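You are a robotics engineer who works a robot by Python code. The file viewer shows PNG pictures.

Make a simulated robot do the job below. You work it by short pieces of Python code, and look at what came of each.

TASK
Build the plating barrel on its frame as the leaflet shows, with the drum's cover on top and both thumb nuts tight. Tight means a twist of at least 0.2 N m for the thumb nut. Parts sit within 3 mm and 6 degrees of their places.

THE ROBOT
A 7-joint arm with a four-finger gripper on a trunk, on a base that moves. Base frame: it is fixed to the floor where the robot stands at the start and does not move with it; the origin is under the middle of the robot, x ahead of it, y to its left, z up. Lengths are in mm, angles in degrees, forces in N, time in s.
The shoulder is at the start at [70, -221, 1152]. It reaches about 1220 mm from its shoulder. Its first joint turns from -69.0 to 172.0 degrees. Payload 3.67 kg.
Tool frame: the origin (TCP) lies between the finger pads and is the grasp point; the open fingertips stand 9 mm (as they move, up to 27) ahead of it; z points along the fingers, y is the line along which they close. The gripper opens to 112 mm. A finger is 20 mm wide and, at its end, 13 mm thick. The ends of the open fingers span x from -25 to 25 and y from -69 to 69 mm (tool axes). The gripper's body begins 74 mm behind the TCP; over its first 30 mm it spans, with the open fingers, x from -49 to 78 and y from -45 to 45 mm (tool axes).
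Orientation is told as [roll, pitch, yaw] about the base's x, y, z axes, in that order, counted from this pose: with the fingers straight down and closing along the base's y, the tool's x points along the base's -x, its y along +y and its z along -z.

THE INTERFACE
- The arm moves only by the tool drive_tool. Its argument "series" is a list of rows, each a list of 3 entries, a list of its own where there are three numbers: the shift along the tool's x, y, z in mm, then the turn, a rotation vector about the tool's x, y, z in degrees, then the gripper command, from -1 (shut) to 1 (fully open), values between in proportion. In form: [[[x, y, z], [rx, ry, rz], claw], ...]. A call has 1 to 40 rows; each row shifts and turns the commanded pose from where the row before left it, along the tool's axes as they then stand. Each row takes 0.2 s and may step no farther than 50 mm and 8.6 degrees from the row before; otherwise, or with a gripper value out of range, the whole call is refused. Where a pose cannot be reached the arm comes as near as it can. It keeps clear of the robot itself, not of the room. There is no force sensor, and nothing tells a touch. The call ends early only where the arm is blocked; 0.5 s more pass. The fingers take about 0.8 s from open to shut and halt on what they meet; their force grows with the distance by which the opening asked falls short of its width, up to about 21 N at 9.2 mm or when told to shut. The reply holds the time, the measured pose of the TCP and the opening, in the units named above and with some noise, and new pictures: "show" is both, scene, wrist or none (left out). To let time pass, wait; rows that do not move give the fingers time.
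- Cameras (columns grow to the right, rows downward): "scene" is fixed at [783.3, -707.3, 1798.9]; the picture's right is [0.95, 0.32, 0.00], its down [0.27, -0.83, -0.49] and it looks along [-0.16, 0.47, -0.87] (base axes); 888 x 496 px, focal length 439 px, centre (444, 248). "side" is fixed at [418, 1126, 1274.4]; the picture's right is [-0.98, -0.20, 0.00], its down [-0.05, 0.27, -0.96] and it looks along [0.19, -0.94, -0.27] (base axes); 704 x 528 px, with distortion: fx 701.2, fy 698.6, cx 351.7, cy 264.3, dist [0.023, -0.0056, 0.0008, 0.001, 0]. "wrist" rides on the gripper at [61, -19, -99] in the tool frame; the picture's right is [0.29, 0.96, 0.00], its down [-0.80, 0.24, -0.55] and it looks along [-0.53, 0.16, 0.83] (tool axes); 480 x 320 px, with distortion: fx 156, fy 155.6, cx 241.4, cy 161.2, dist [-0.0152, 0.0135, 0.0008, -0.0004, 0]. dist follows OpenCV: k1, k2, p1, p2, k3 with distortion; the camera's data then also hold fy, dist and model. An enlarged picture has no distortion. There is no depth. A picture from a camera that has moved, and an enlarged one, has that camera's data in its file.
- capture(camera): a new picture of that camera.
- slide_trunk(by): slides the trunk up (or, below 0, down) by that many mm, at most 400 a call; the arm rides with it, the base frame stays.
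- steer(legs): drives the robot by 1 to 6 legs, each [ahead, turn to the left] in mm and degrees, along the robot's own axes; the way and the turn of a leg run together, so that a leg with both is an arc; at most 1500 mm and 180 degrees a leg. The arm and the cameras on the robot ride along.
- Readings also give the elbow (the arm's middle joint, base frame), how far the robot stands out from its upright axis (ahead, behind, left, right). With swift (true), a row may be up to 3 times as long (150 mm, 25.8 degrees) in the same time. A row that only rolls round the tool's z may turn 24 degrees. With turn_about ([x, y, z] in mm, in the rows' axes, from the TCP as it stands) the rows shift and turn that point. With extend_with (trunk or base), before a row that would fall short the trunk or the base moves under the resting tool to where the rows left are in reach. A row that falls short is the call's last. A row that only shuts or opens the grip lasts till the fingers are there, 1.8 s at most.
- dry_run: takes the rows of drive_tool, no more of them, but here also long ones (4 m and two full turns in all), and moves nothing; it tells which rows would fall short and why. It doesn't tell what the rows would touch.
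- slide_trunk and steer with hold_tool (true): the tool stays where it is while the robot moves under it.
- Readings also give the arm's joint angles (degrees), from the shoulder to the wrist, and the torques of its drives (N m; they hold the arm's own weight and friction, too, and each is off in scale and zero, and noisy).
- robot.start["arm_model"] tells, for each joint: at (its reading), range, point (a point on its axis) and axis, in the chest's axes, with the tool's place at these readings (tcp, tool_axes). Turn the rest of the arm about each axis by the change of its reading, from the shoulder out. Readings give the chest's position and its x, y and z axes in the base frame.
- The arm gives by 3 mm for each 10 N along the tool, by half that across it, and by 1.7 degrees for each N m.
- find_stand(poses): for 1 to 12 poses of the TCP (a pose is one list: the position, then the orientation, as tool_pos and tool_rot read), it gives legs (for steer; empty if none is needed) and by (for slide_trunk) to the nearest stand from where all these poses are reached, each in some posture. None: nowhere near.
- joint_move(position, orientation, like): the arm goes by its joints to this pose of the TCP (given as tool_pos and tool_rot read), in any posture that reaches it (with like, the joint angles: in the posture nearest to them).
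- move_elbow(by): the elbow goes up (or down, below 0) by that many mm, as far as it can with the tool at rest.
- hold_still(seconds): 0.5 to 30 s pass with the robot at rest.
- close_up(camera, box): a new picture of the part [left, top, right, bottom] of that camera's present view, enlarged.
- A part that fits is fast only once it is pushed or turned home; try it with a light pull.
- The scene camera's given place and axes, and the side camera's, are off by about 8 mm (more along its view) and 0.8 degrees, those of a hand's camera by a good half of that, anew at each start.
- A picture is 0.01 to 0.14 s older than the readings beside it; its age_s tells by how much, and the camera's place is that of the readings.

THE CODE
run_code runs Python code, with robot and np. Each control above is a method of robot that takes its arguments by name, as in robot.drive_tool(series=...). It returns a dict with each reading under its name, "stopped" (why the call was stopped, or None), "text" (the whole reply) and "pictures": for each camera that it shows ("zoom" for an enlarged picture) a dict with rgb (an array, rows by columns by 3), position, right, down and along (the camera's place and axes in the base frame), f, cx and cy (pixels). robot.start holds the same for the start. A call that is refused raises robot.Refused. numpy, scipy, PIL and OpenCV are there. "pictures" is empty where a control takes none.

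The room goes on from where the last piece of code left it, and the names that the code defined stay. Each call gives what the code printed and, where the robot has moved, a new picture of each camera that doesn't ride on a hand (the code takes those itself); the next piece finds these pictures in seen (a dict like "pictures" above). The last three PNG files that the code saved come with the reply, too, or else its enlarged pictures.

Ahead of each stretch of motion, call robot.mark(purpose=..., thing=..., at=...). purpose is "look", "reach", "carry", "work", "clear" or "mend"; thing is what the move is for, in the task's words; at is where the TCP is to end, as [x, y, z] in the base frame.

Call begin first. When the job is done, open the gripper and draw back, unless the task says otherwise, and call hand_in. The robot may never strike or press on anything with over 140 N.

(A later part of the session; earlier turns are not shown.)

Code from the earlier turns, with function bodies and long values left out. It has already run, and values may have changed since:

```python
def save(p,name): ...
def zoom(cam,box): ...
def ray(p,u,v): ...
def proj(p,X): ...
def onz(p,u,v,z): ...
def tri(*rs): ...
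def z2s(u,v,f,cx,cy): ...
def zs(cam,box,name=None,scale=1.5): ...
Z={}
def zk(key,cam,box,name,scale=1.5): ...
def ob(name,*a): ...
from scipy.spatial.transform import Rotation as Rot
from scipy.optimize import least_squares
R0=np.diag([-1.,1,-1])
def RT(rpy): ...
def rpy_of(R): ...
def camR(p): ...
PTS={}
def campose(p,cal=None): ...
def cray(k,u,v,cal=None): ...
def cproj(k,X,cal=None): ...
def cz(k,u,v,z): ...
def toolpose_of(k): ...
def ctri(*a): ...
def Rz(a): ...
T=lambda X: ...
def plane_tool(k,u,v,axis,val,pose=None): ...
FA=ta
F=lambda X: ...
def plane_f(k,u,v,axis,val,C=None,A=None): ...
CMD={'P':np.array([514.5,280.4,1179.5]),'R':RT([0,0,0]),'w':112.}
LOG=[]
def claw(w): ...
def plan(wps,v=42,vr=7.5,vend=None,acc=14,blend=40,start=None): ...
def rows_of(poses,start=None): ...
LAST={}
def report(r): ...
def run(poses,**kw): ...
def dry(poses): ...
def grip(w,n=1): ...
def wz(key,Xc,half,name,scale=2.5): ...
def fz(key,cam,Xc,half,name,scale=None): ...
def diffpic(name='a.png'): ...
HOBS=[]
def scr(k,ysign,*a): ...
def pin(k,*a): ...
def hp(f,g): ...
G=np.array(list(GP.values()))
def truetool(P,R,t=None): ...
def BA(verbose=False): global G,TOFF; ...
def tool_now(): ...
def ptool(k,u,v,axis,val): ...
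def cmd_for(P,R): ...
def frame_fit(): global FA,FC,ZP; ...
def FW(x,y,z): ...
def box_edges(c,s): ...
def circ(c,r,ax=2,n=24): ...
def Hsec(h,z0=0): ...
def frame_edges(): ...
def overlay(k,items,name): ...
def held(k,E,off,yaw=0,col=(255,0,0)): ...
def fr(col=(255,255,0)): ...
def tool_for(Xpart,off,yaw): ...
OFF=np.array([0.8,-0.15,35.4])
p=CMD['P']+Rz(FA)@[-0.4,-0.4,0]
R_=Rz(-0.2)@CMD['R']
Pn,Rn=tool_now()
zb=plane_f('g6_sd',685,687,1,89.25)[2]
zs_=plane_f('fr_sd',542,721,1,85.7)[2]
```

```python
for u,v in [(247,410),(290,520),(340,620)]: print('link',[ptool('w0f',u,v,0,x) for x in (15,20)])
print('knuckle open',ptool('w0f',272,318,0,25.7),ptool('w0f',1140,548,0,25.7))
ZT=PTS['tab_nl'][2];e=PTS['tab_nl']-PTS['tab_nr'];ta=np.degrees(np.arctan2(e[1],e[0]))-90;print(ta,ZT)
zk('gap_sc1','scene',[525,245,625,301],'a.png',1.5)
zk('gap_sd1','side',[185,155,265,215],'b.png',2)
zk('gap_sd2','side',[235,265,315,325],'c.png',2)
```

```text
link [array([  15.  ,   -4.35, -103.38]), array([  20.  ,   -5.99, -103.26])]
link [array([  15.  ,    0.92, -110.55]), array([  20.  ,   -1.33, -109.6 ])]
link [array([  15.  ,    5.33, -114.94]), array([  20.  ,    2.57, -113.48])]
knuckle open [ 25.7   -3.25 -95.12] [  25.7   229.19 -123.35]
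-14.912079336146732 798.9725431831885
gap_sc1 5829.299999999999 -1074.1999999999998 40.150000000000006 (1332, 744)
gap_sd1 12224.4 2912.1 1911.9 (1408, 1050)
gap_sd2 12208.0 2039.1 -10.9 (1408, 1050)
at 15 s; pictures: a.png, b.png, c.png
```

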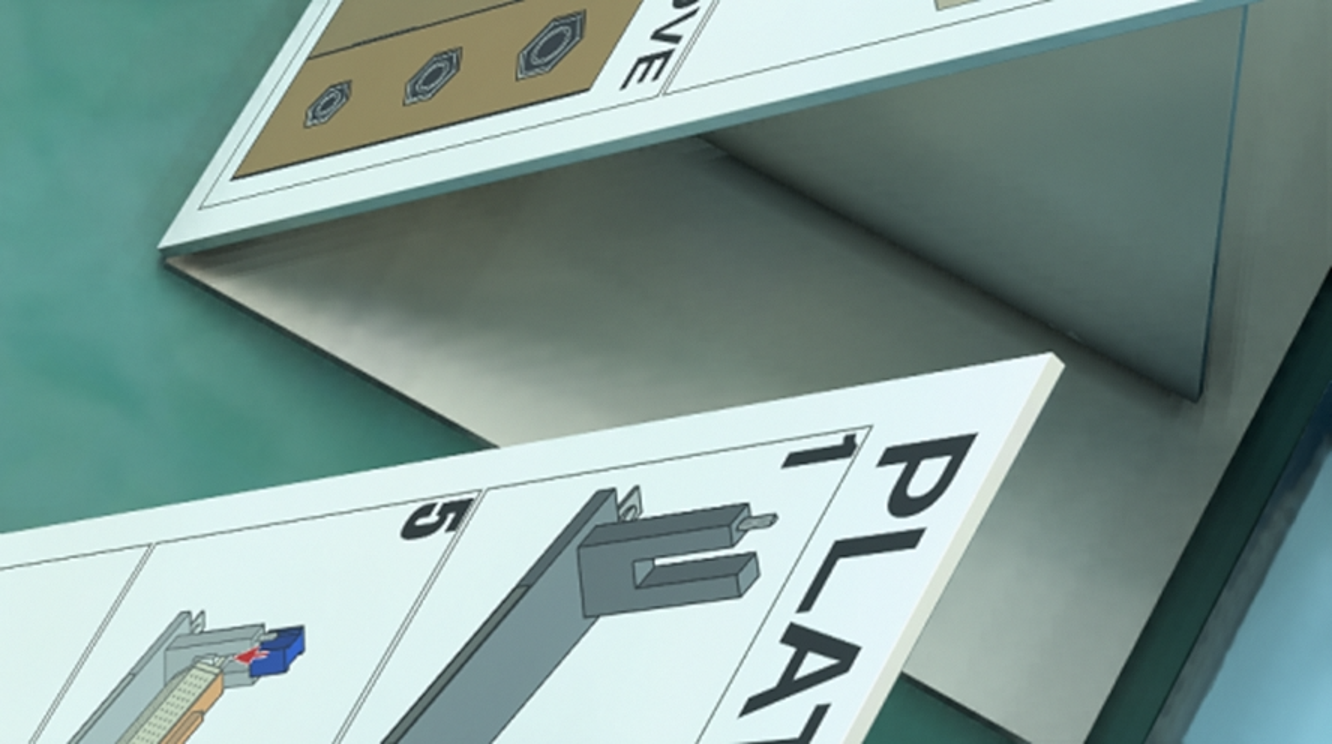

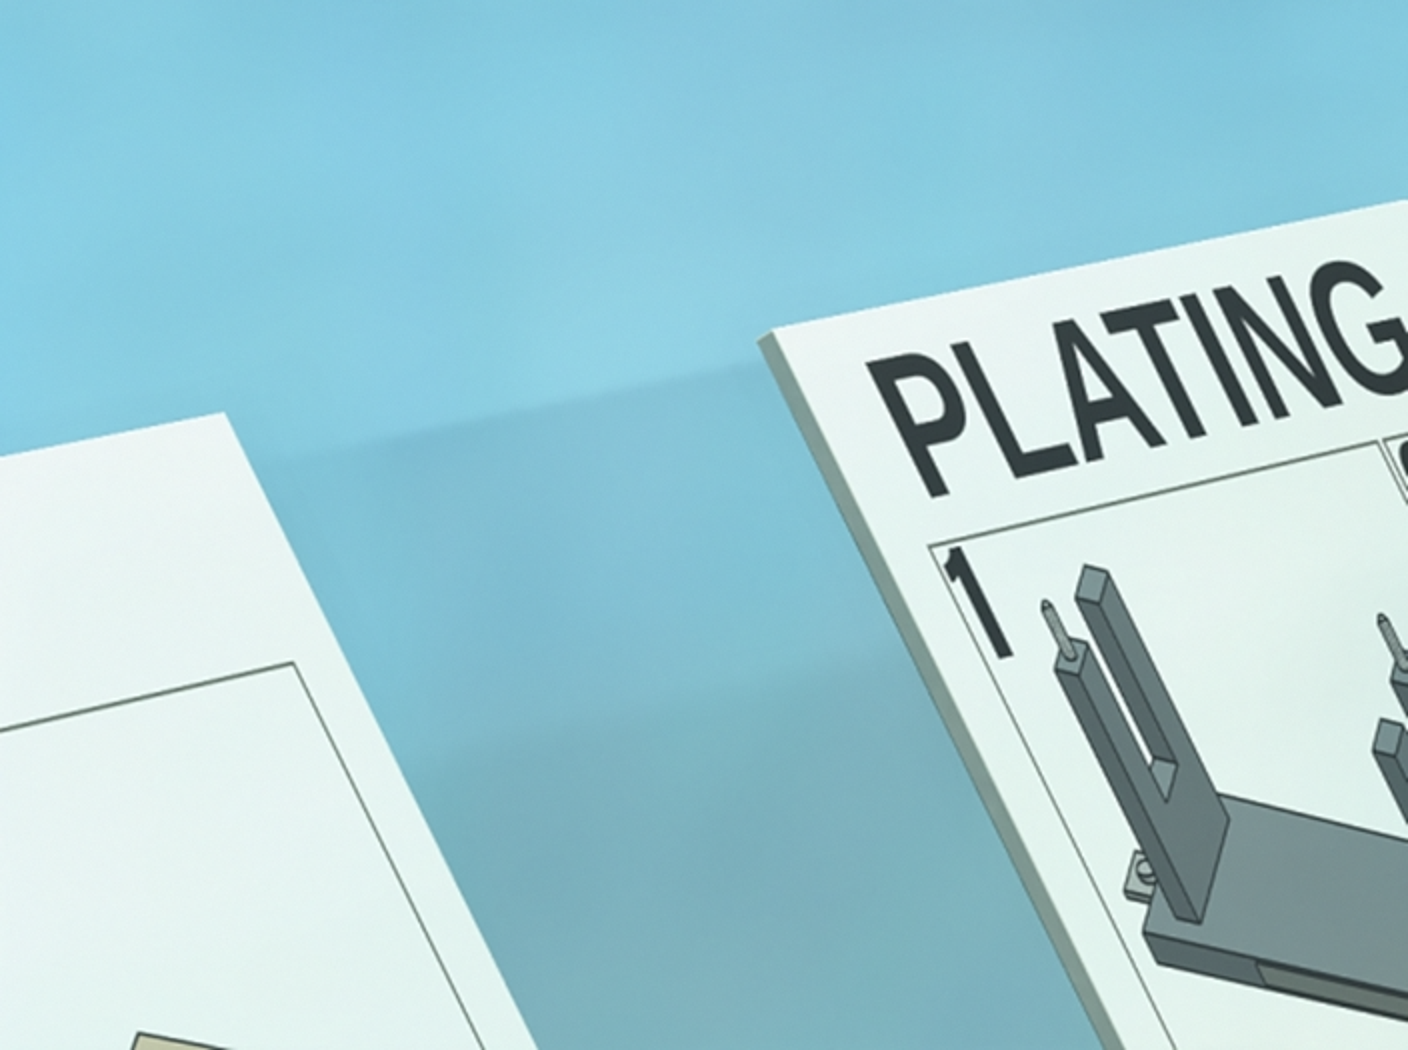

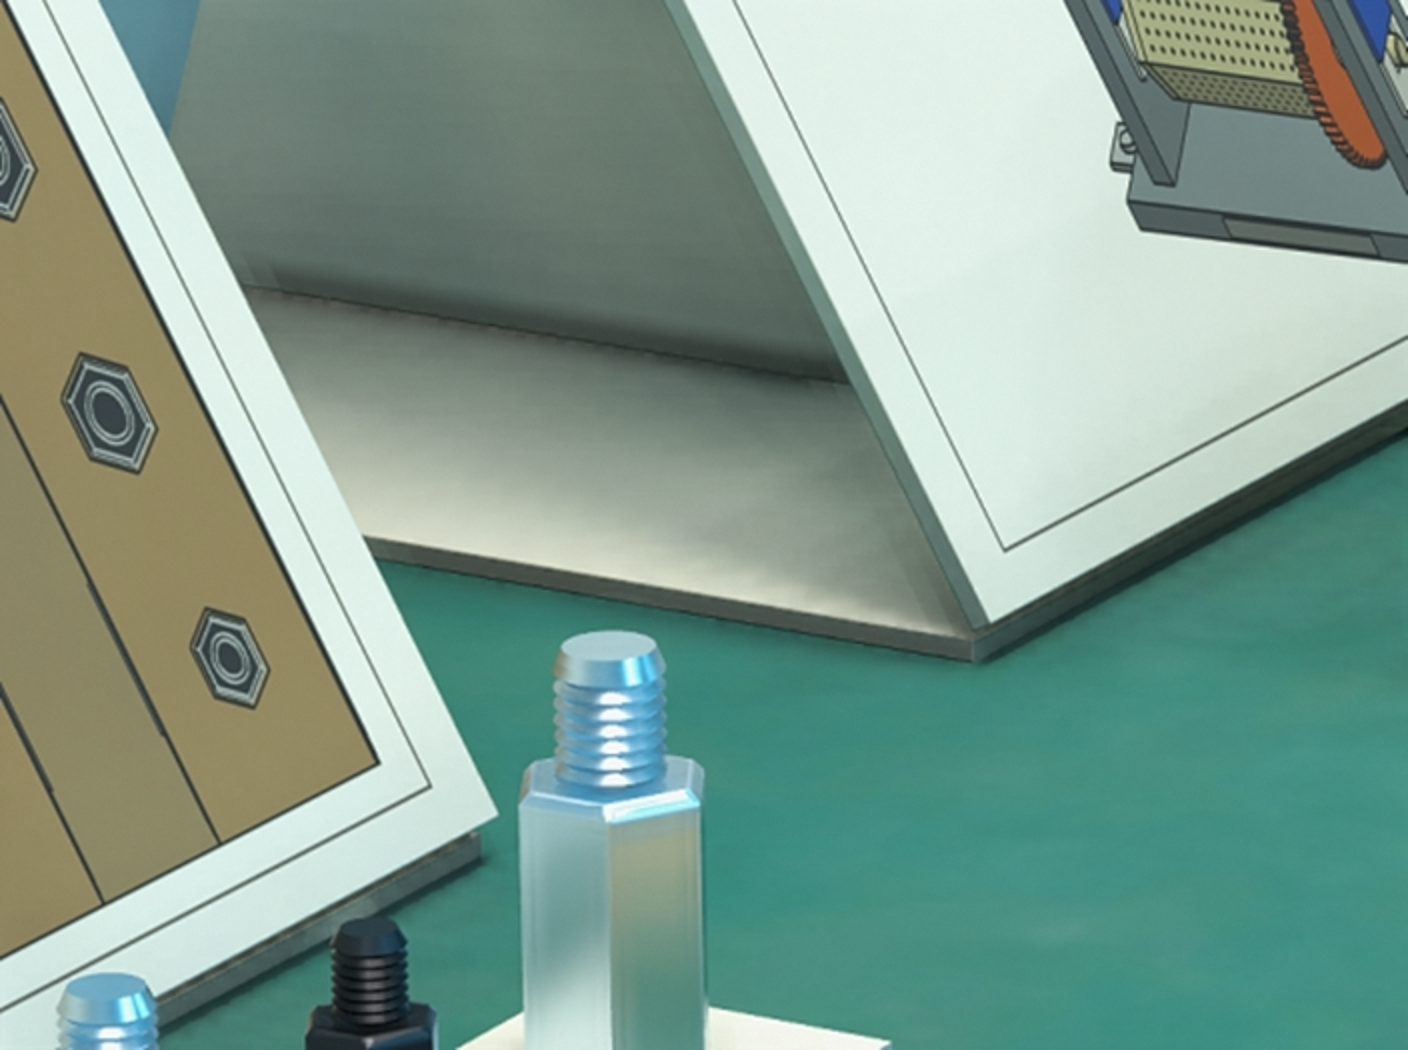

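```python
s3=lambda u,v:((u+.5)/3-.5,(v+.5)/3-.5)
for u,v in [(247,410),(290,520),(340,620)]: print('link',[ptool('w0f',*s3(u,v),0,x) for x in (15,20)])
print('knuckle open',ptool('w0f',*s3(272,318),0,25.7),ptool('w0f',*s3(1140,548),0,25.7))
for u,v in [(290,650),(150,770),(0,930),(1180,770),(1270,860),(1350,958)]: print('body',[ptool('w0f',*s3(u,v),0,x) for x in (22,24,26)])
ob('PBtl',('gap_sc1',1052,352),('gap_sd1',776,328))
ob('SCbr',('gap_sc1',158,248),('gap_sd2',498,815))
ob('SCtr',('ls_sc',665,453),('gap_sd1',224,412))
ob('PBbl',('d_sc',1078,324),('gap_sd2',990,624))
BA()
for n in ('PBtl','PBbl','SCtr','SCbr','SCbl','nut1','shaftL','dr_nl','dr_fl','k1b'): print(n,PTS[n],T(PTS[n]))
ZT=PTS['tab_nl'][2];frame_fit()
for n,k,u,v,z in [('SCfoot_farR','w2_sc',842,290,ZT+3),('PBfoot_farL','w2_sc',509,711,ZT+3),('tab far edge','w2_sc',690,740,ZT)]:
    X=cz(k,u,v,z);print(n,X,T(X))
Q=np.array([cz('w2_sc',u,v,ZT+24.5) for u,v in [(653,316),(598,520),(489,476)]]);print(Q,[T(q) for q in Q])
B2C=(Q[0]+Q[2])/2;e=Q[0]-Q[1];e2=Q[1]-Q[2];print(B2C,T(B2C),np.degrees(np.arctan2(e[1],e[0])),np.degrees(np.arctan2(e2[1],e2[0])),np.linalg.norm(e),np.linalg.norm(e2))
B2A=88
overlay('w2_sc',[(Hsec(24.5),np.array([B2C[0],B2C[1],ZT]),Rz(B2A),(255,0,0))],'a.png')
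```

```text
link [array([ 15.  , -71.63, -44.9 ]), array([ 20.  , -65.49, -51.53])]
link [array([ 15.  , -54.3 , -62.25]), array([ 20.  , -50.17, -66.88])]
link [array([ 15.  , -42.58, -72.98]), array([ 20.  , -39.8 , -76.37])]
knuckle open [ 25.7  -71.51 -38.05] [ 25.7   72.57 -36.2 ]
body [array([ 22.  , -40.07, -80.79]), array([ 24.  , -38.88, -81.98]), array([ 26.  , -37.69, -83.17])]
body [array([ 22.  , -41.4 , -89.12]), array([ 24.  , -40.14, -89.84]), array([ 26.  , -38.88, -90.57])]
body [array([ 22.  , -41.25, -95.83]), array([ 24.  , -39.99, -96.18]), array([ 26.  , -38.74, -96.54])]
body [array([ 22.  ,  43.37, -77.52]), array([ 24.  ,  39.95, -78.89]), array([ 26.  ,  36.53, -80.26])]
body [array([ 22.  ,  46.19, -85.11]), array([ 24.  ,  42.61, -86.05]), array([ 26.  ,  39.04, -87.  ])]
body [array([ 22.  ,  46.37, -91.68]), array([ 24.  ,  42.79, -92.27]), array([ 26.  ,  39.2 , -92.86])]
{'scene': array([  4.78,  -2.66, -20.69,  -0.54,  -0.1 ,  -0.22]), 'side': array([-2.74,  0.37, -8.35,  0.34,  0.13, -0.65]), 'wrist': array([ 0.12,  4.67, -0.6 ,  0.25,  0.22, -0.02])} G [  19.03   40.9   -85.98 -128.06   26.08   28.61  -76.43] TOFF [-0.49  0.7   0.21 -0.05  0.03  0.06] cost 74.77731959323668 sd [1.37 1.5  1.34 0.06 0.05 0.03 0.97 1.32 1.05 0.02 0.02 0.02 0.91 1.07 1.19 0.04 0.03 0.03 0.06 0.27 0.98 0.98 0.23 0.17 0.98 0.91 0.9  0.95 0.11 0.1  0.13]
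  res mo_nl fr_sd [-0.31  0.69]
  res cov_fl w0b [-0.28 -0.71]
  res rack_f w0b [-0.36 -0.61]
  res k1b w0a [0.39 0.63]
  res tab_nl t_sc [-0.48  0.36]
  res tab_nl w0b [0.57 0.35]
  res rack_n w1f [-0.39  0.46]
  res rscrew w0b [-0.09  0.68]
  res bholeL w4f [-0.06  0.65]
  res bholeR w4f [-0.19  0.83]
  res baseRn w4f [-0.81 -0.07]
  res SCtr ls_sc [-1.44  0.27]
  res [ -5. -56.   9.] w0b [0.56 0.34]
  res ('s', 1, 1, 1) g1_sd [-0.59  0.2 ]
  res ('s', 1, 1, 2) g1_sd [-0.85  0.14]
  res ('p', 1, -1, 0) g1_sd [ 0.4  -0.54]
  res ('p', 1, -1, 0) g2b_sd [ 0.65 -0.  ]
  res ('p', -1, -1, 0) g4_sc [-0.3  -0.59]
PBtl [ 962.61 -268.56 1064.71] [ 999.3   -11.8  1064.71]
PBbl [ 817.41 -229.31  804.75] [848.89 -11.23 804.75]
SCtr [ 999.43 -188.26 1064.46] [1014.21   75.27 1064.46]
SCbr [ 853.56 -148.27  804.85] [862.97  76.38 804.85]
SCbl [961.58 257.73 804.83] [862.87 496.5  804.83]
nut1 [ 663.04 -181.18  810.6 ] [687.34  -4.46 810.6 ]
shaftL [ 742.65 -204.79  847.45] [770.34  -6.78 847.45]
dr_nl [ 719.04 -234.24  873.18] [755.1  -41.31 873.18]
dr_fl [ 748.03 -242.2   872.77] [785.17 -41.55 872.77]
k1b [ 588.82 -213.49  837.21] [623.93 -54.78 837.21]
frame [ 506.77 -371.81    0.  ] -14.866021009622884 907.473560235856 [array([-22.42,  80.33, 927.38]), array([ 22.38, -80.01, 927.42]), array([ 22.42,  79.7 , 907.47]), array([-22.38, -80.02, 907.45])]
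SCfoot_farR [1039.59 -197.9   801.97] [1055.51   76.29  801.97]
PBfoot_farL [1003.54 -279.21  801.97] [1041.59  -11.56  801.97]
tab far edge [1029.9  -273.87  798.97] [1065.69    0.38  798.97]
[[1008.71 -221.74  823.47]
 [1006.29 -255.73  823.47]
 [ 990.23 -254.08  823.47]] [array([1031.8 ,   45.3 ,  823.47]), array([1038.21,   11.84,  823.47]), array([1022.26,    9.3 ,  823.47])]
[ 999.47 -237.91  823.47] [1027.03   27.3   823.47] 85.93231795884321 -5.872224874289424 34.07383521710354 16.149567529903912
at 15 s; pictures: a.png
```

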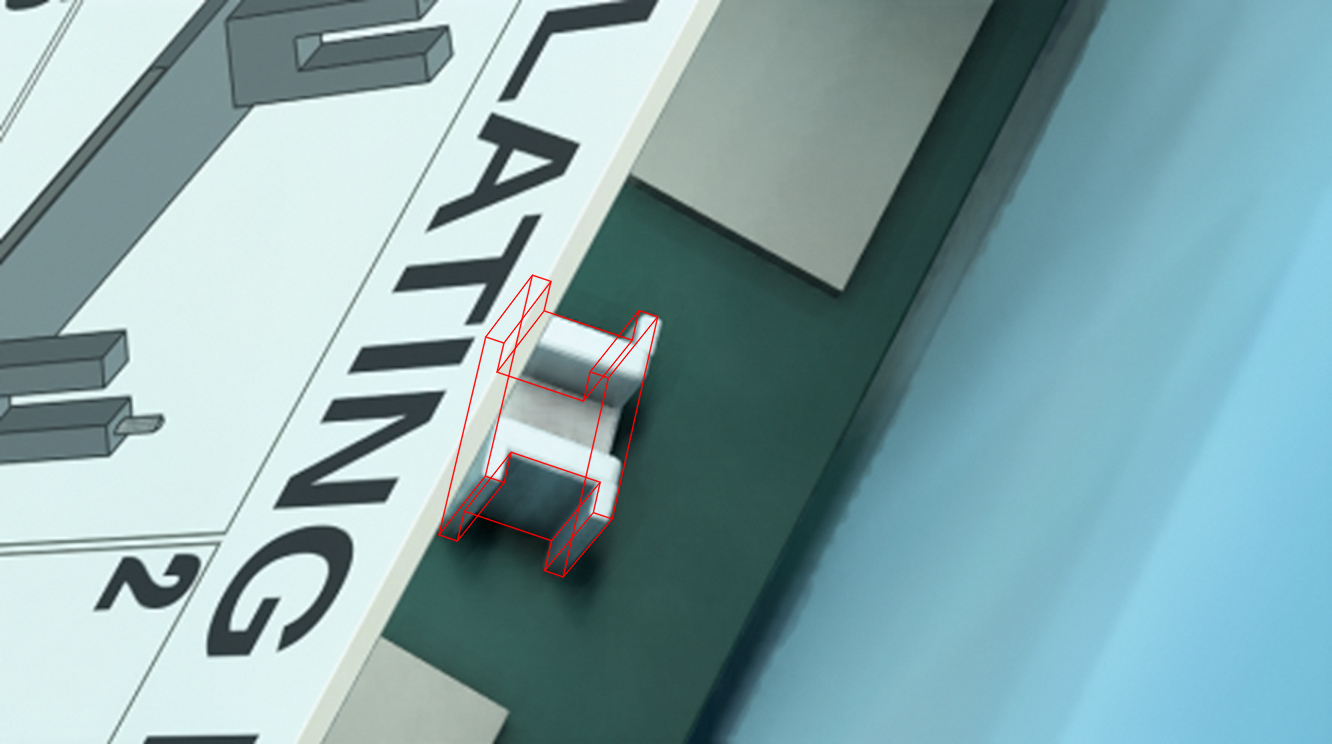

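```python
def offs(n=8):
    L=LOG[-n:];dp=[];dr=[]
    for l in L:
        P,R=truetool(l['Pw'],l['Rw']);dp.append(P-l['cP']);dr.append(Rot.from_matrix(R@l['cR'].T).as_rotvec())
    return np.mean(dp,0),np.mean(dr,0)
def cmd_for(P,R,n=8):
    dp,dr=offs(n);return np.array(P,float)-dp,Rot.from_rotvec(-dr).as_matrix()@(R if np.ndim(R)==2 else RT(R))
def est(n=8):
    dp,dr=offs(n);return CMD['P']+dp,Rot.from_rotvec(dr).as_matrix()@CMD['R']
print(offs()[0],np.degrees(offs()[1]))
SEAT1=dict(CMD)
TW=lambda u,v,z: Rz(ta)@np.array([u,v,z],float)
def tilt(th,yaw=0): return Rz(ta+yaw)@Rot.from_euler('y',-th,degrees=True).as_matrix()@R0
print(Rz(-ta)@tilt(45))
VG=32.4
pa,Ra=cmd_for(TW(800,VG,975),tilt(45));pb,Rb=cmd_for(TW(962,VG,902),tilt(45))
p0=CMD['P'].copy()
ps0=grip(31)
st=dict(P=p0,R=CMD['R'],w=31)
ps=plan([(p0+[0,0,105],None,31),(pa,Ra,24),(pb,Rb,24,28)],blend=32,start=st)
dry(ps0+ps)
pc,Rc=cmd_for(TW(1026,VG,838.5),tilt(45))
dry(ps0+ps+plan([(pc,Rc,56)],start=dict(P=pb,R=Rb,w=24)))
for p,R_,w in ps: print(T(p),rpy_of(R_),round(w))
```

```text
[0.48 1.74 0.  ] [ 0.31  0.08 -0.09]
[[-0.71 -0.    0.71]
 [ 0.    1.   -0.  ]
 [-0.71  0.   -0.71]]
19 rows; every row is in reach
24 rows; every row is in reach
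[ 585.88 -149.8   893.87] [ -0.38  -0.16 -14.73] 31
[ 585.88 -149.8   920.31] [ -0.38  -0.16 -14.73] 31
[ 586.04 -149.67  958.5 ] [ -0.38  -0.19 -14.73] 31
[ 598.41 -139.24  982.34] [ -0.37  -2.79 -14.72] 31
[ 627.5  -114.73  983.49] [ -0.37  -8.91 -14.7 ] 30
[658.56 -88.56 981.96] [ -0.36 -15.43 -14.67] 29
[689.62 -62.39 980.43] [ -0.36 -21.96 -14.65] 28
[720.68 -36.22 978.9 ] [ -0.36 -28.49 -14.62] 27
[751.74 -10.05 977.37] [ -0.37 -35.02 -14.6 ] 26
[782.42  15.32 975.63] [ -0.38 -41.35 -14.57] 25
[807.48  27.57 970.17] [ -0.39 -44.4  -14.55] 24
[831.49  30.6  960.8 ] [ -0.39 -45.16 -14.54] 24
[856.2   30.6  949.67] [ -0.39 -45.16 -14.54] 24
[880.9   30.6  938.53] [ -0.39 -45.16 -14.54] 24
[905.6  30.6 927.4] [ -0.39 -45.16 -14.54] 24
[930.31  30.6  916.27] [ -0.39 -45.16 -14.54] 24
[951.89  30.6  906.54] [ -0.39 -45.16 -14.54] 24
[961.98  30.6  902.  ] [ -0.39 -45.16 -14.54] 24
at 15 s; pictures: scene, side
```

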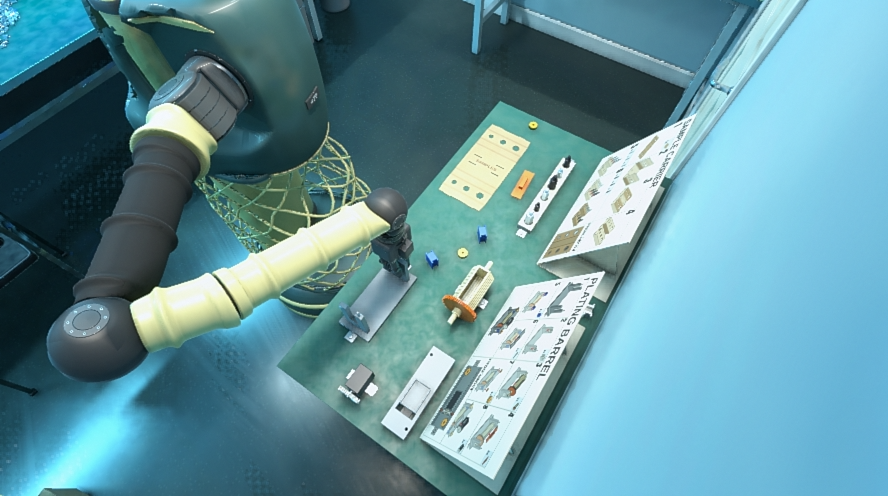

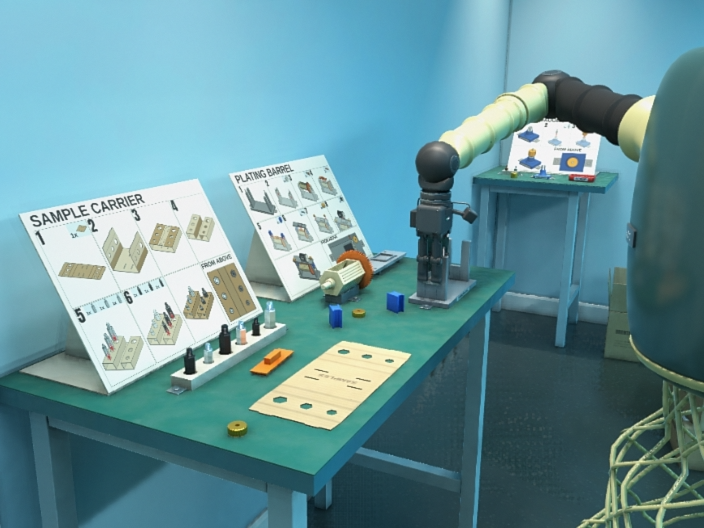

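```python
robot.mark(purpose='clear',thing='first bearing',at=(p0+[0,0,100]).round().tolist())
r=robot.drive_tool(series=rows_of(ps0));CMD['w']=31
robot.mark(purpose='reach',thing='second bearing',at=pc.round().tolist())
r=run(ps)
print(T(tool_now()[0]),T(est()[0]))
z=zk('w8f','wrist',[0,0,480,320],'a.png',3)
fz('g8_sc','scene',LAST['P']+tilt(45)@[0,0,-80],75,'b.png')
fz('g8_sd','side',LAST['P']+tilt(45)@[0,0,-100],90,'c.png')
```

```text
t 20.1 stopped None | cmd [ 937.46 -217.99  902.  ] [ -0.39 -45.16 -14.54] 24.0
  read [935.5, -217.2, 901.5] [-0.4, -45.4, -14.5] open 23.8 | by cam [ 935.65 -214.78  902.69] [ -0.25 -45.26 -14.55]
  q [105.8, 36.9, 57.1, 96.5, 49.9, 58.5, -86.7] tq [49.49, -2.2, 18.76, -4.16, -0.79, 0.33, -0.01] elbow [495.7, -508.8, 1248.7] chest [0.3, -1.3, 1147.3]
[959.9   33.93 902.89] [961.68  32.65 902.14]
w8f 466.79999999999995 723.0999999999999 484.90000000000003 (1440, 960)
g8_sc 3886.2000000000003 -325.70000000000005 310.29999999999995 (1332, 744)
g8_sd 5429.8 1398.3 834.3 (1408, 1050)
at 20 s; pictures: scene, side, a.png, b.png, c.png
```

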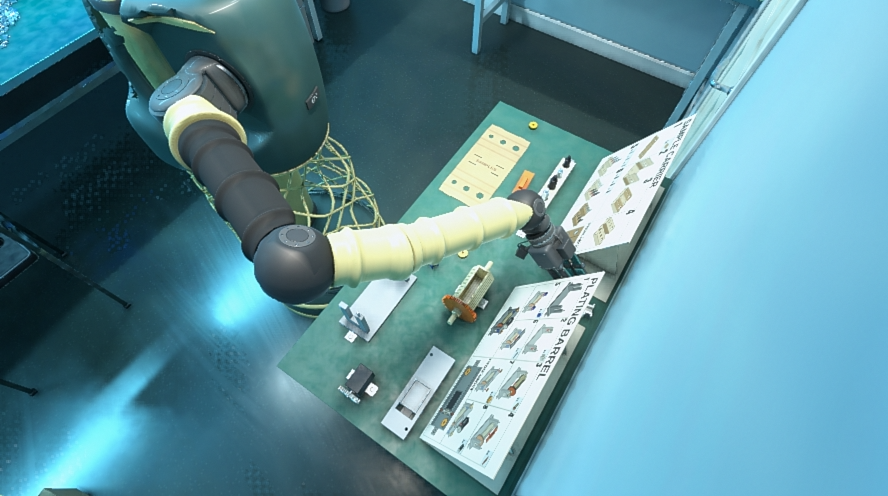

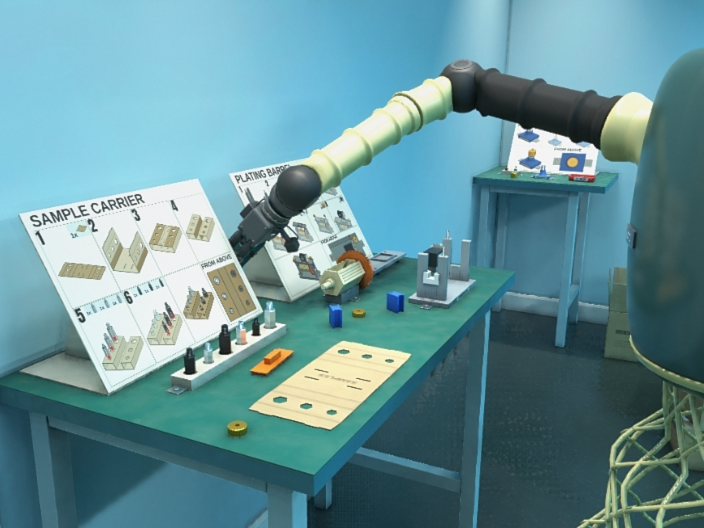

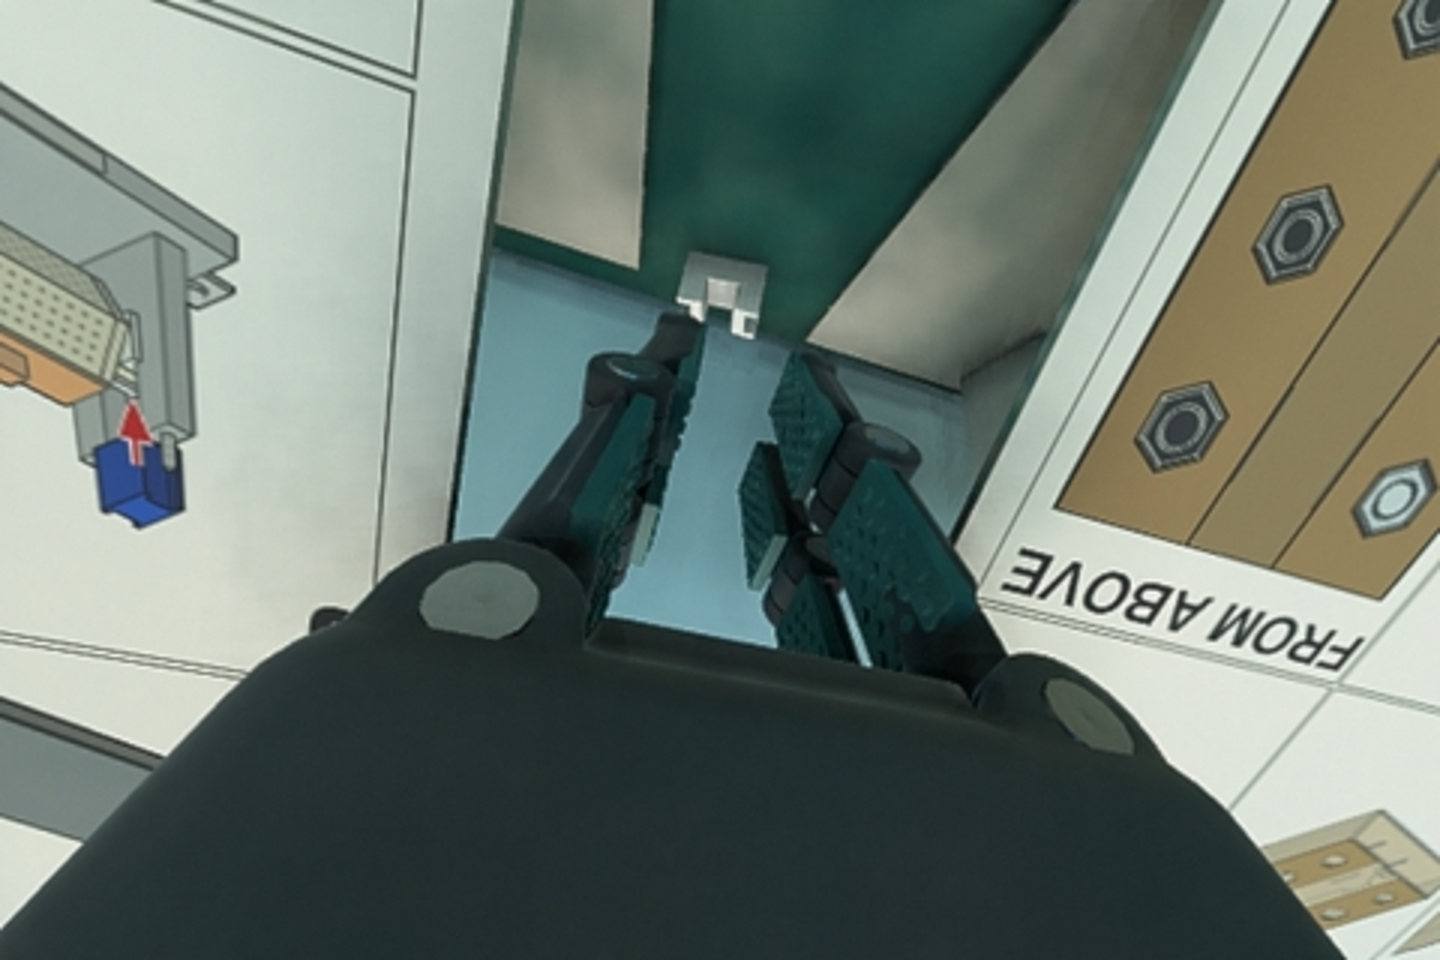

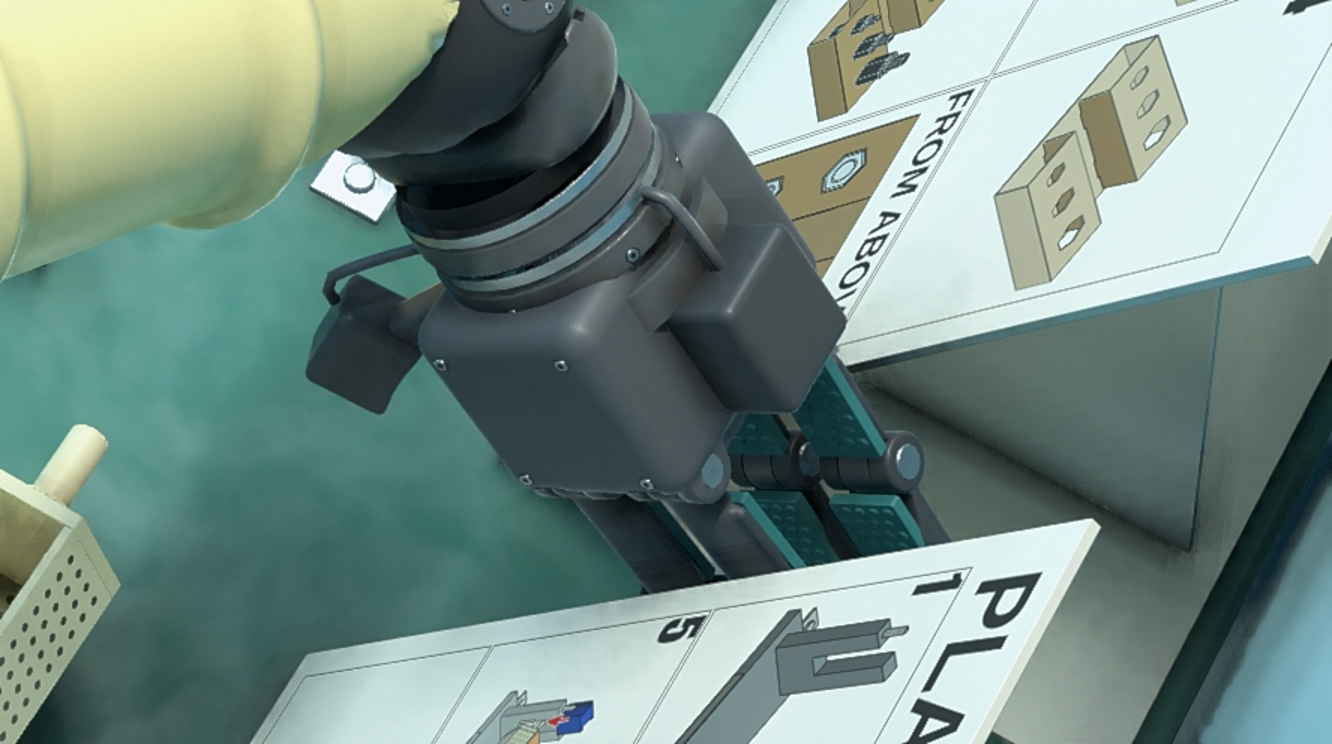

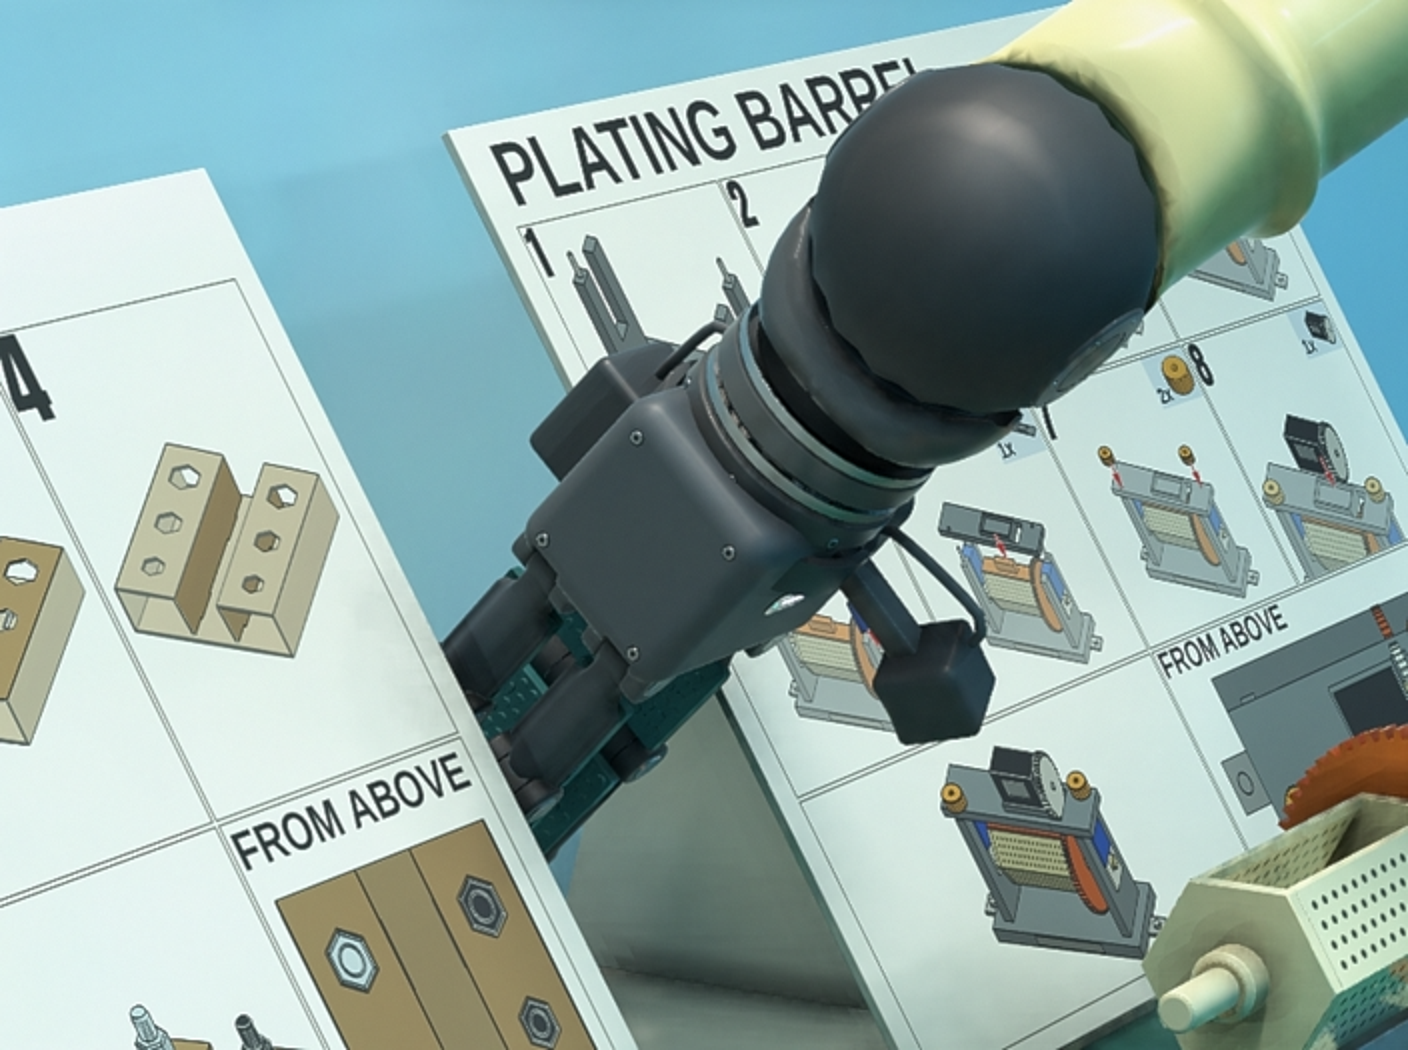

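```python
def fit_tool(obs,P0,R0_):
    def res(x):
        P=P0+x[:3];R=Rot.from_rotvec(np.radians(x[3:])).as_matrix()@R0_;r=[]
        for f,k,u,v in obs:
            X=P+R@hp(f,G);o,d=cray(k,u,v);r+=list(np.cross(X-o,d)/0.3)
        return np.concatenate([r,x[:3]/2,x[3:]/0.2])
    s=least_squares(res,np.zeros(6));x=s.x
    return P0+x[:3],Rot.from_rotvec(np.radians(x[3:])).as_matrix()@R0_,s.cost
n0=len(HOBS)
scr('g8_sc',-1,(1,2,440,365),(-1,2,560,365),(1,1,526,481),(-1,1,646,484));pin('g8_sc',(-1,-1,712,470))
scr('g8_sd',1,(-1,1,542,540),(1,1,632,653),(-1,2,637,438),(1,2,728,552))
Pf,Rf,c=fit_tool(HOBS[n0:],*tool_now());print('fit',T(Pf),T(Pf+Rf@[0,0,-105]),rpy_of(Rf),c);Pn,Rn=tool_now();print('cam',T(Pn),T(Pn+Rn@[0,0,-105]))
def on_board(k,u,v,A,B):
    o,d=cray(k,u,v);n=np.cross(B-A,TW(0,1,0));return o+d*((A-o)@n)/(d@n)
for u,v in [(515,0),(481,268),(447,535)]: X=on_board('w8f',u,v,PTS['PBbl'],PTS['PBtl']);print('PB',T(X),Rn.T@(X-Pn))
for u,v in [(1224,0),(1090,271),(956,541)]: X=on_board('w8f',u,v,PTS['SCbr'],PTS['SCtr']);print('SC',T(X),Rn.T@(X-Pn))
print('feet',T(cz('w8f',639,269,ZT+3)),T(cz('w8f',805,341,ZT+3)))
oc,Rc_=campose(Z['w8f']);ocT=Rn.T@(oc-Pn);RcT=Rn.T@Rc_;print(ocT)
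camE=[(ocT+RcT@a,ocT+RcT@b) for a,b in box_edges((0,0,-13),(24,24,20))]
print('housing y',min(min(a[1],b[1]) for a,b in camE))
body=box_edges((0,0,-106.5),(54,81,62))
overlay('g8_sc',[(camE+body,Pf,Rf,(255,0,0))],'a.png');overlay('g8_sd',[(camE+body,Pf,Rf,(255,0,0))],'b.png')
wz('w8a',B2C,35,'c.png')
```

```text
fit [959.57  33.98 902.44] [884.91  33.77 976.26] [ -0.22 -45.32 -14.44] 4.5555243636375575
cam [959.9   33.93 902.89] [885.36  33.81 976.84]
PB [890.87 -11.15 877.31] [ 66.93 -44.81 -31.03]
PB [904.76 -11.2  901.31] [ 40.11 -44.95 -38.08]
PB [923.94 -11.29 934.46] [  3.07 -45.16 -47.81]
SC [883.3   76.39 839.75] [98.62 42.82 -9.86]
SC [901.61  76.48 871.18] [ 63.41  42.8  -19.  ]
SC [927.11  76.51 914.95] [ 14.38  42.67 -31.72]
feet [1042.69  -11.06  801.97] [1057.43   76.67  801.97]
[  58.17  -18.52 -102.28]
housing y -36.60886204120722
w8a 2662.5 641.25 1365.75 (1200, 800)
at 20 s; pictures: a.png, b.png, c.png
```

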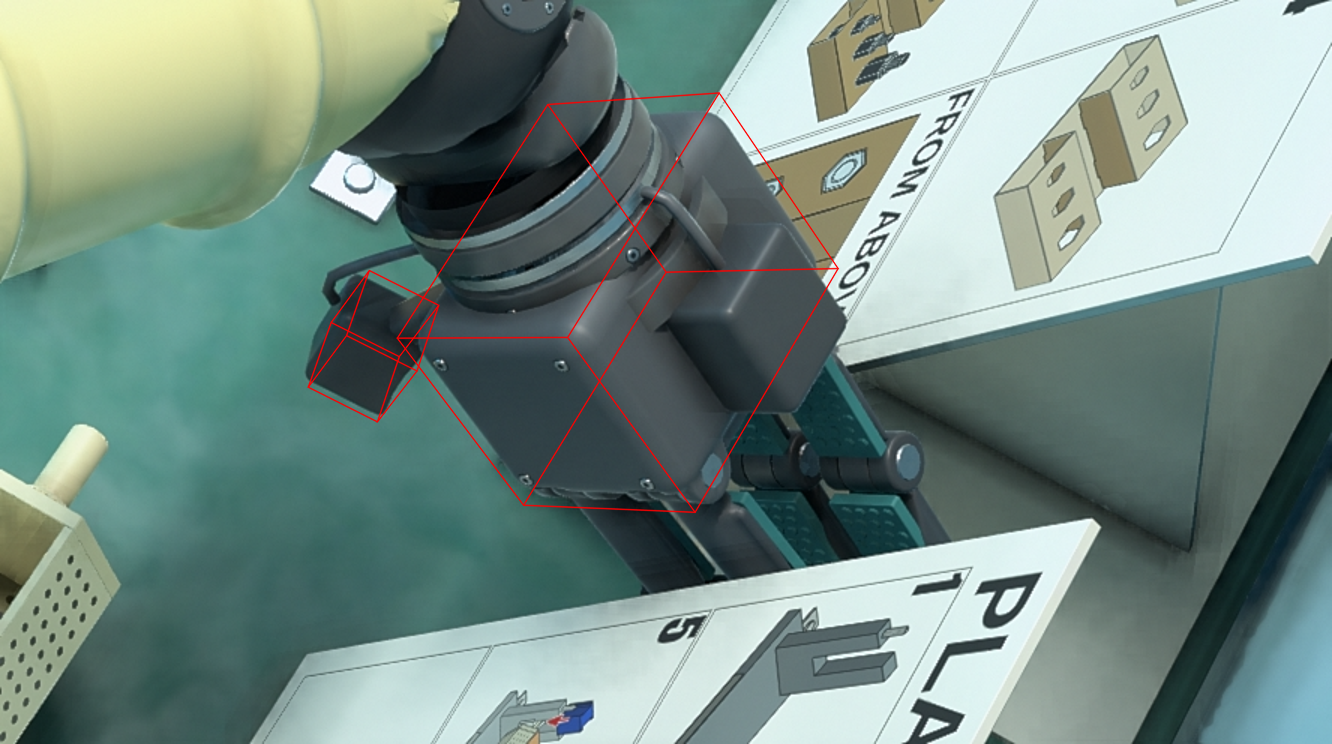

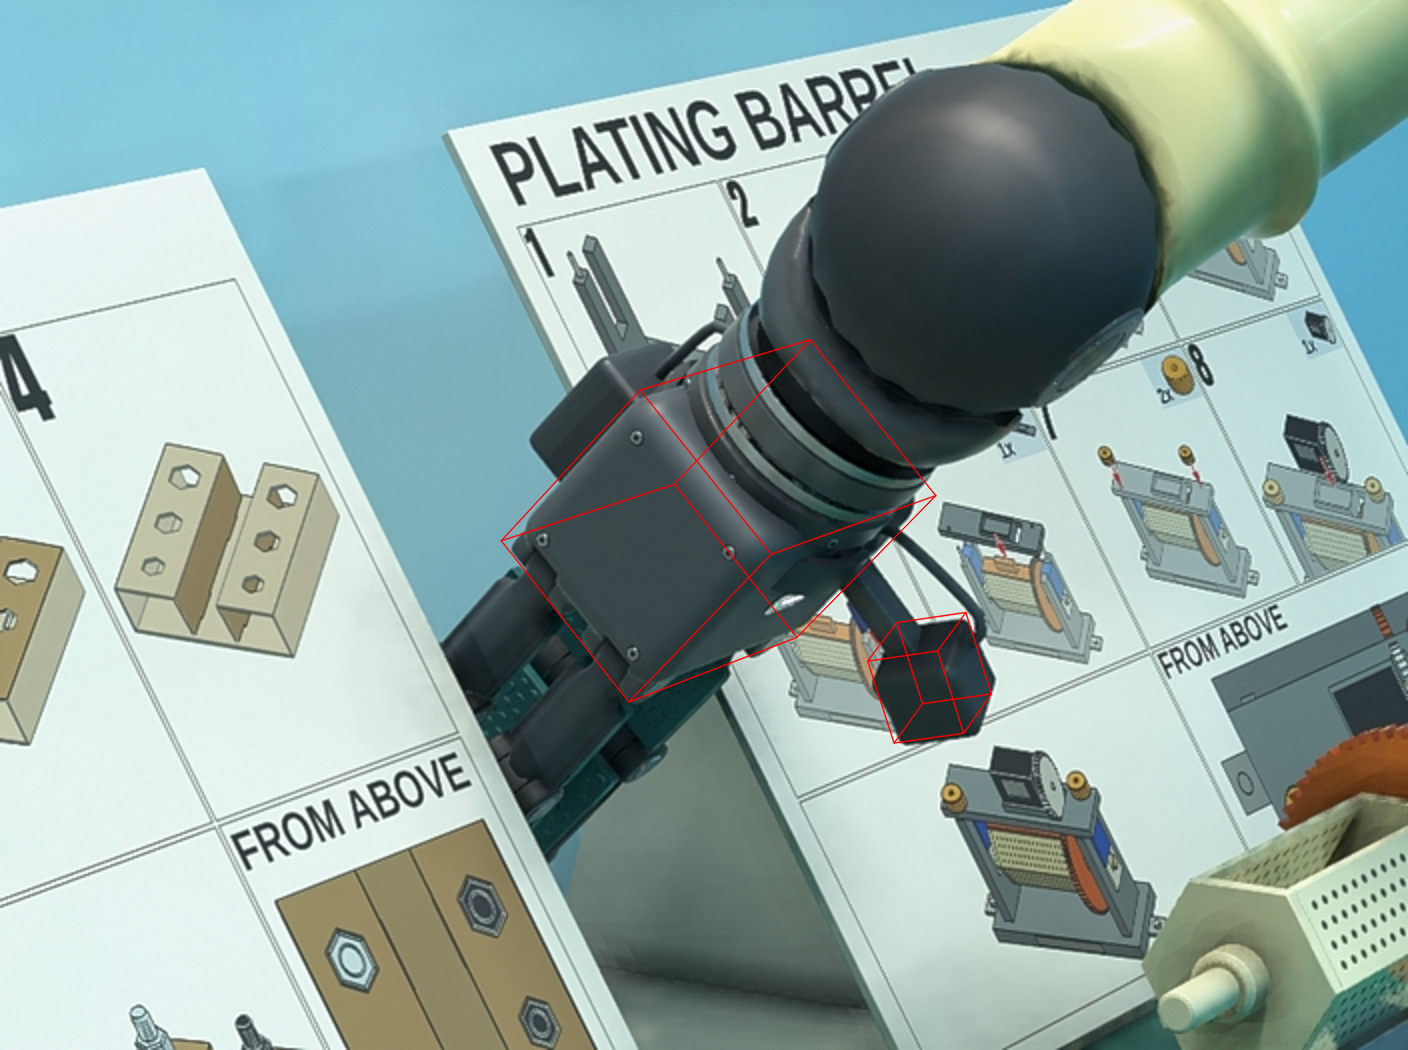

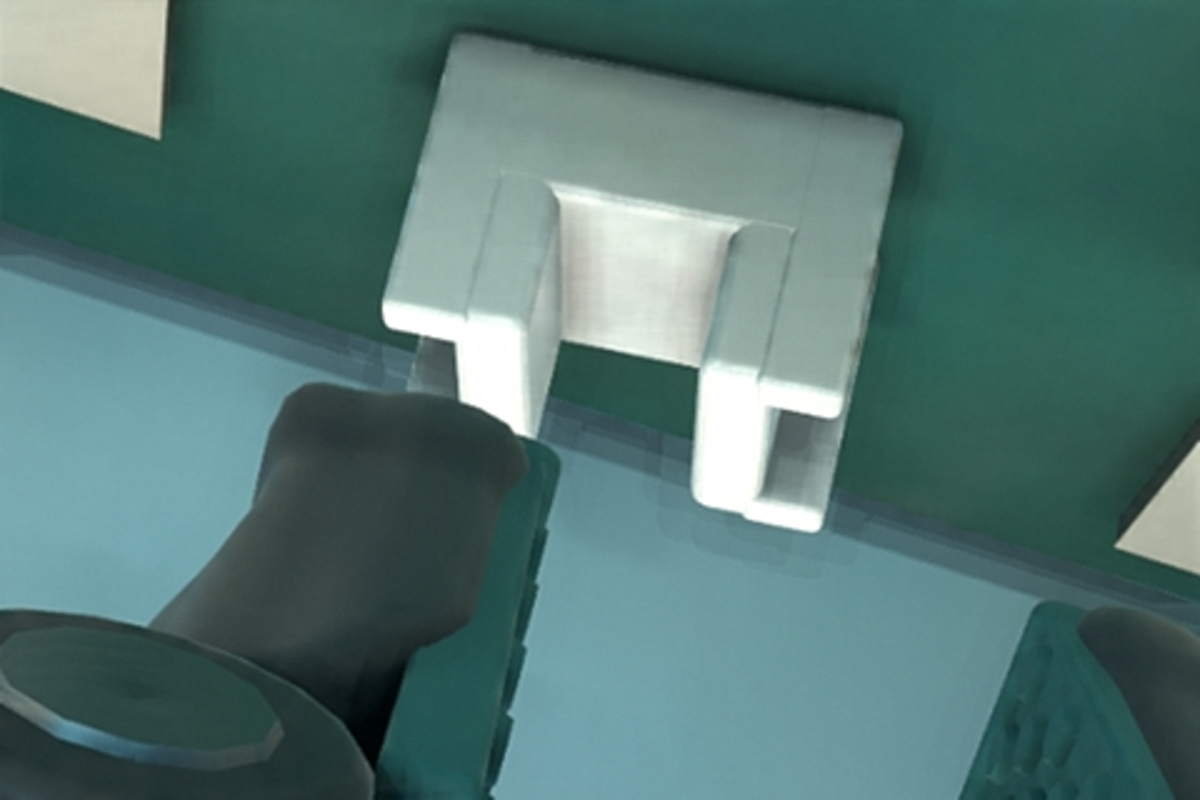

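```python
Q=np.array([cz('w8a',u,v,ZT) for u,v in [(455,32),(904,121)]]);print([T(q) for q in Q])
Q=np.array([cz('w8a',u,v,ZT+24.3) for u,v in [(385,312),(842,404),(822,526)]]);print([T(q) for q in Q],T((Q[0]+Q[2])/2))
DP=(Pf+Pn)/2-CMD['P'];print(DP)
Rg=CMD['R'].copy()
pin_=TW(1027,32.6,838.4)-DP;p0=CMD['P'].copy();ax=(pin_-p0);L=np.linalg.norm(ax);print(L)
s=TW(0,-1.3,0)
axn=Rg[:,2]
pA=p0+s+axn*5;pB=pin_-axn*(L-32);pC=pin_-axn*(L-56)
ps=plan([(pA,None,24,6),(pB,None,28,10),(pC,None,56,10)],blend=2)
for p,R_,w in ps: print(T(p+DP),round(w))
r=run(ps)
Pn,Rn=tool_now();print(T(Pn),T(CMD['P']+DP))
z=zk('w9f','wrist',[0,0,480,320],'a.png',3)
fz('g9_sc','scene',LAST['P']+tilt(45)@[0,0,-80],75,'b.png')
```

```text
[array([1023.62,    9.75,  798.97]), array([1016.95,   43.26,  798.97])]
[array([1023.05,   10.04,  823.27]), array([1016.44,   43.19,  823.27]), array([1032.94,   46.44,  823.27])] [1027.99   28.24  823.27]
[-1.31  3.83  0.67]
93.0395052153377
[963.37  32.76 899.1 ] 24
[969.57  32.67 893.69] 25
[976.19  32.7  887.96] 27
[982.79  32.73 882.24] 28
[989.06  32.72 876.14] 37
[995.26  32.7  869.97] 47
[1000.74   32.68  864.52] 56
t 21.9 stopped None | cmd [ 976.75 -229.77  863.85] [ -0.39 -45.16 -14.54] 56.0
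  read [976.8, -231.2, 863.7] [-0.2, -45.0, -14.7] open 55.9 | by cam [ 976.14 -228.94  864.36] [ -0.24 -45.04 -14.59]
  q [102.1, 34.7, 56.8, 88.8, 50.0, 53.9, -88.8] tq [51.53, -0.6, 18.76, -4.27, -0.77, 0.41, 0.07] elbow [508.9, -491.4, 1221.8] chest [1.0, 0.1, 1146.8]
[1002.67   30.67  864.56] [1000.74   32.68  864.52]
w9f 466.79999999999995 723.0999999999999 484.90000000000003 (1440, 960)
g9_sc 3886.2000000000003 -440.90000000000003 150.85000000000002 (1332, 744)
at 22 s; pictures: scene, side, a.png, b.png
```

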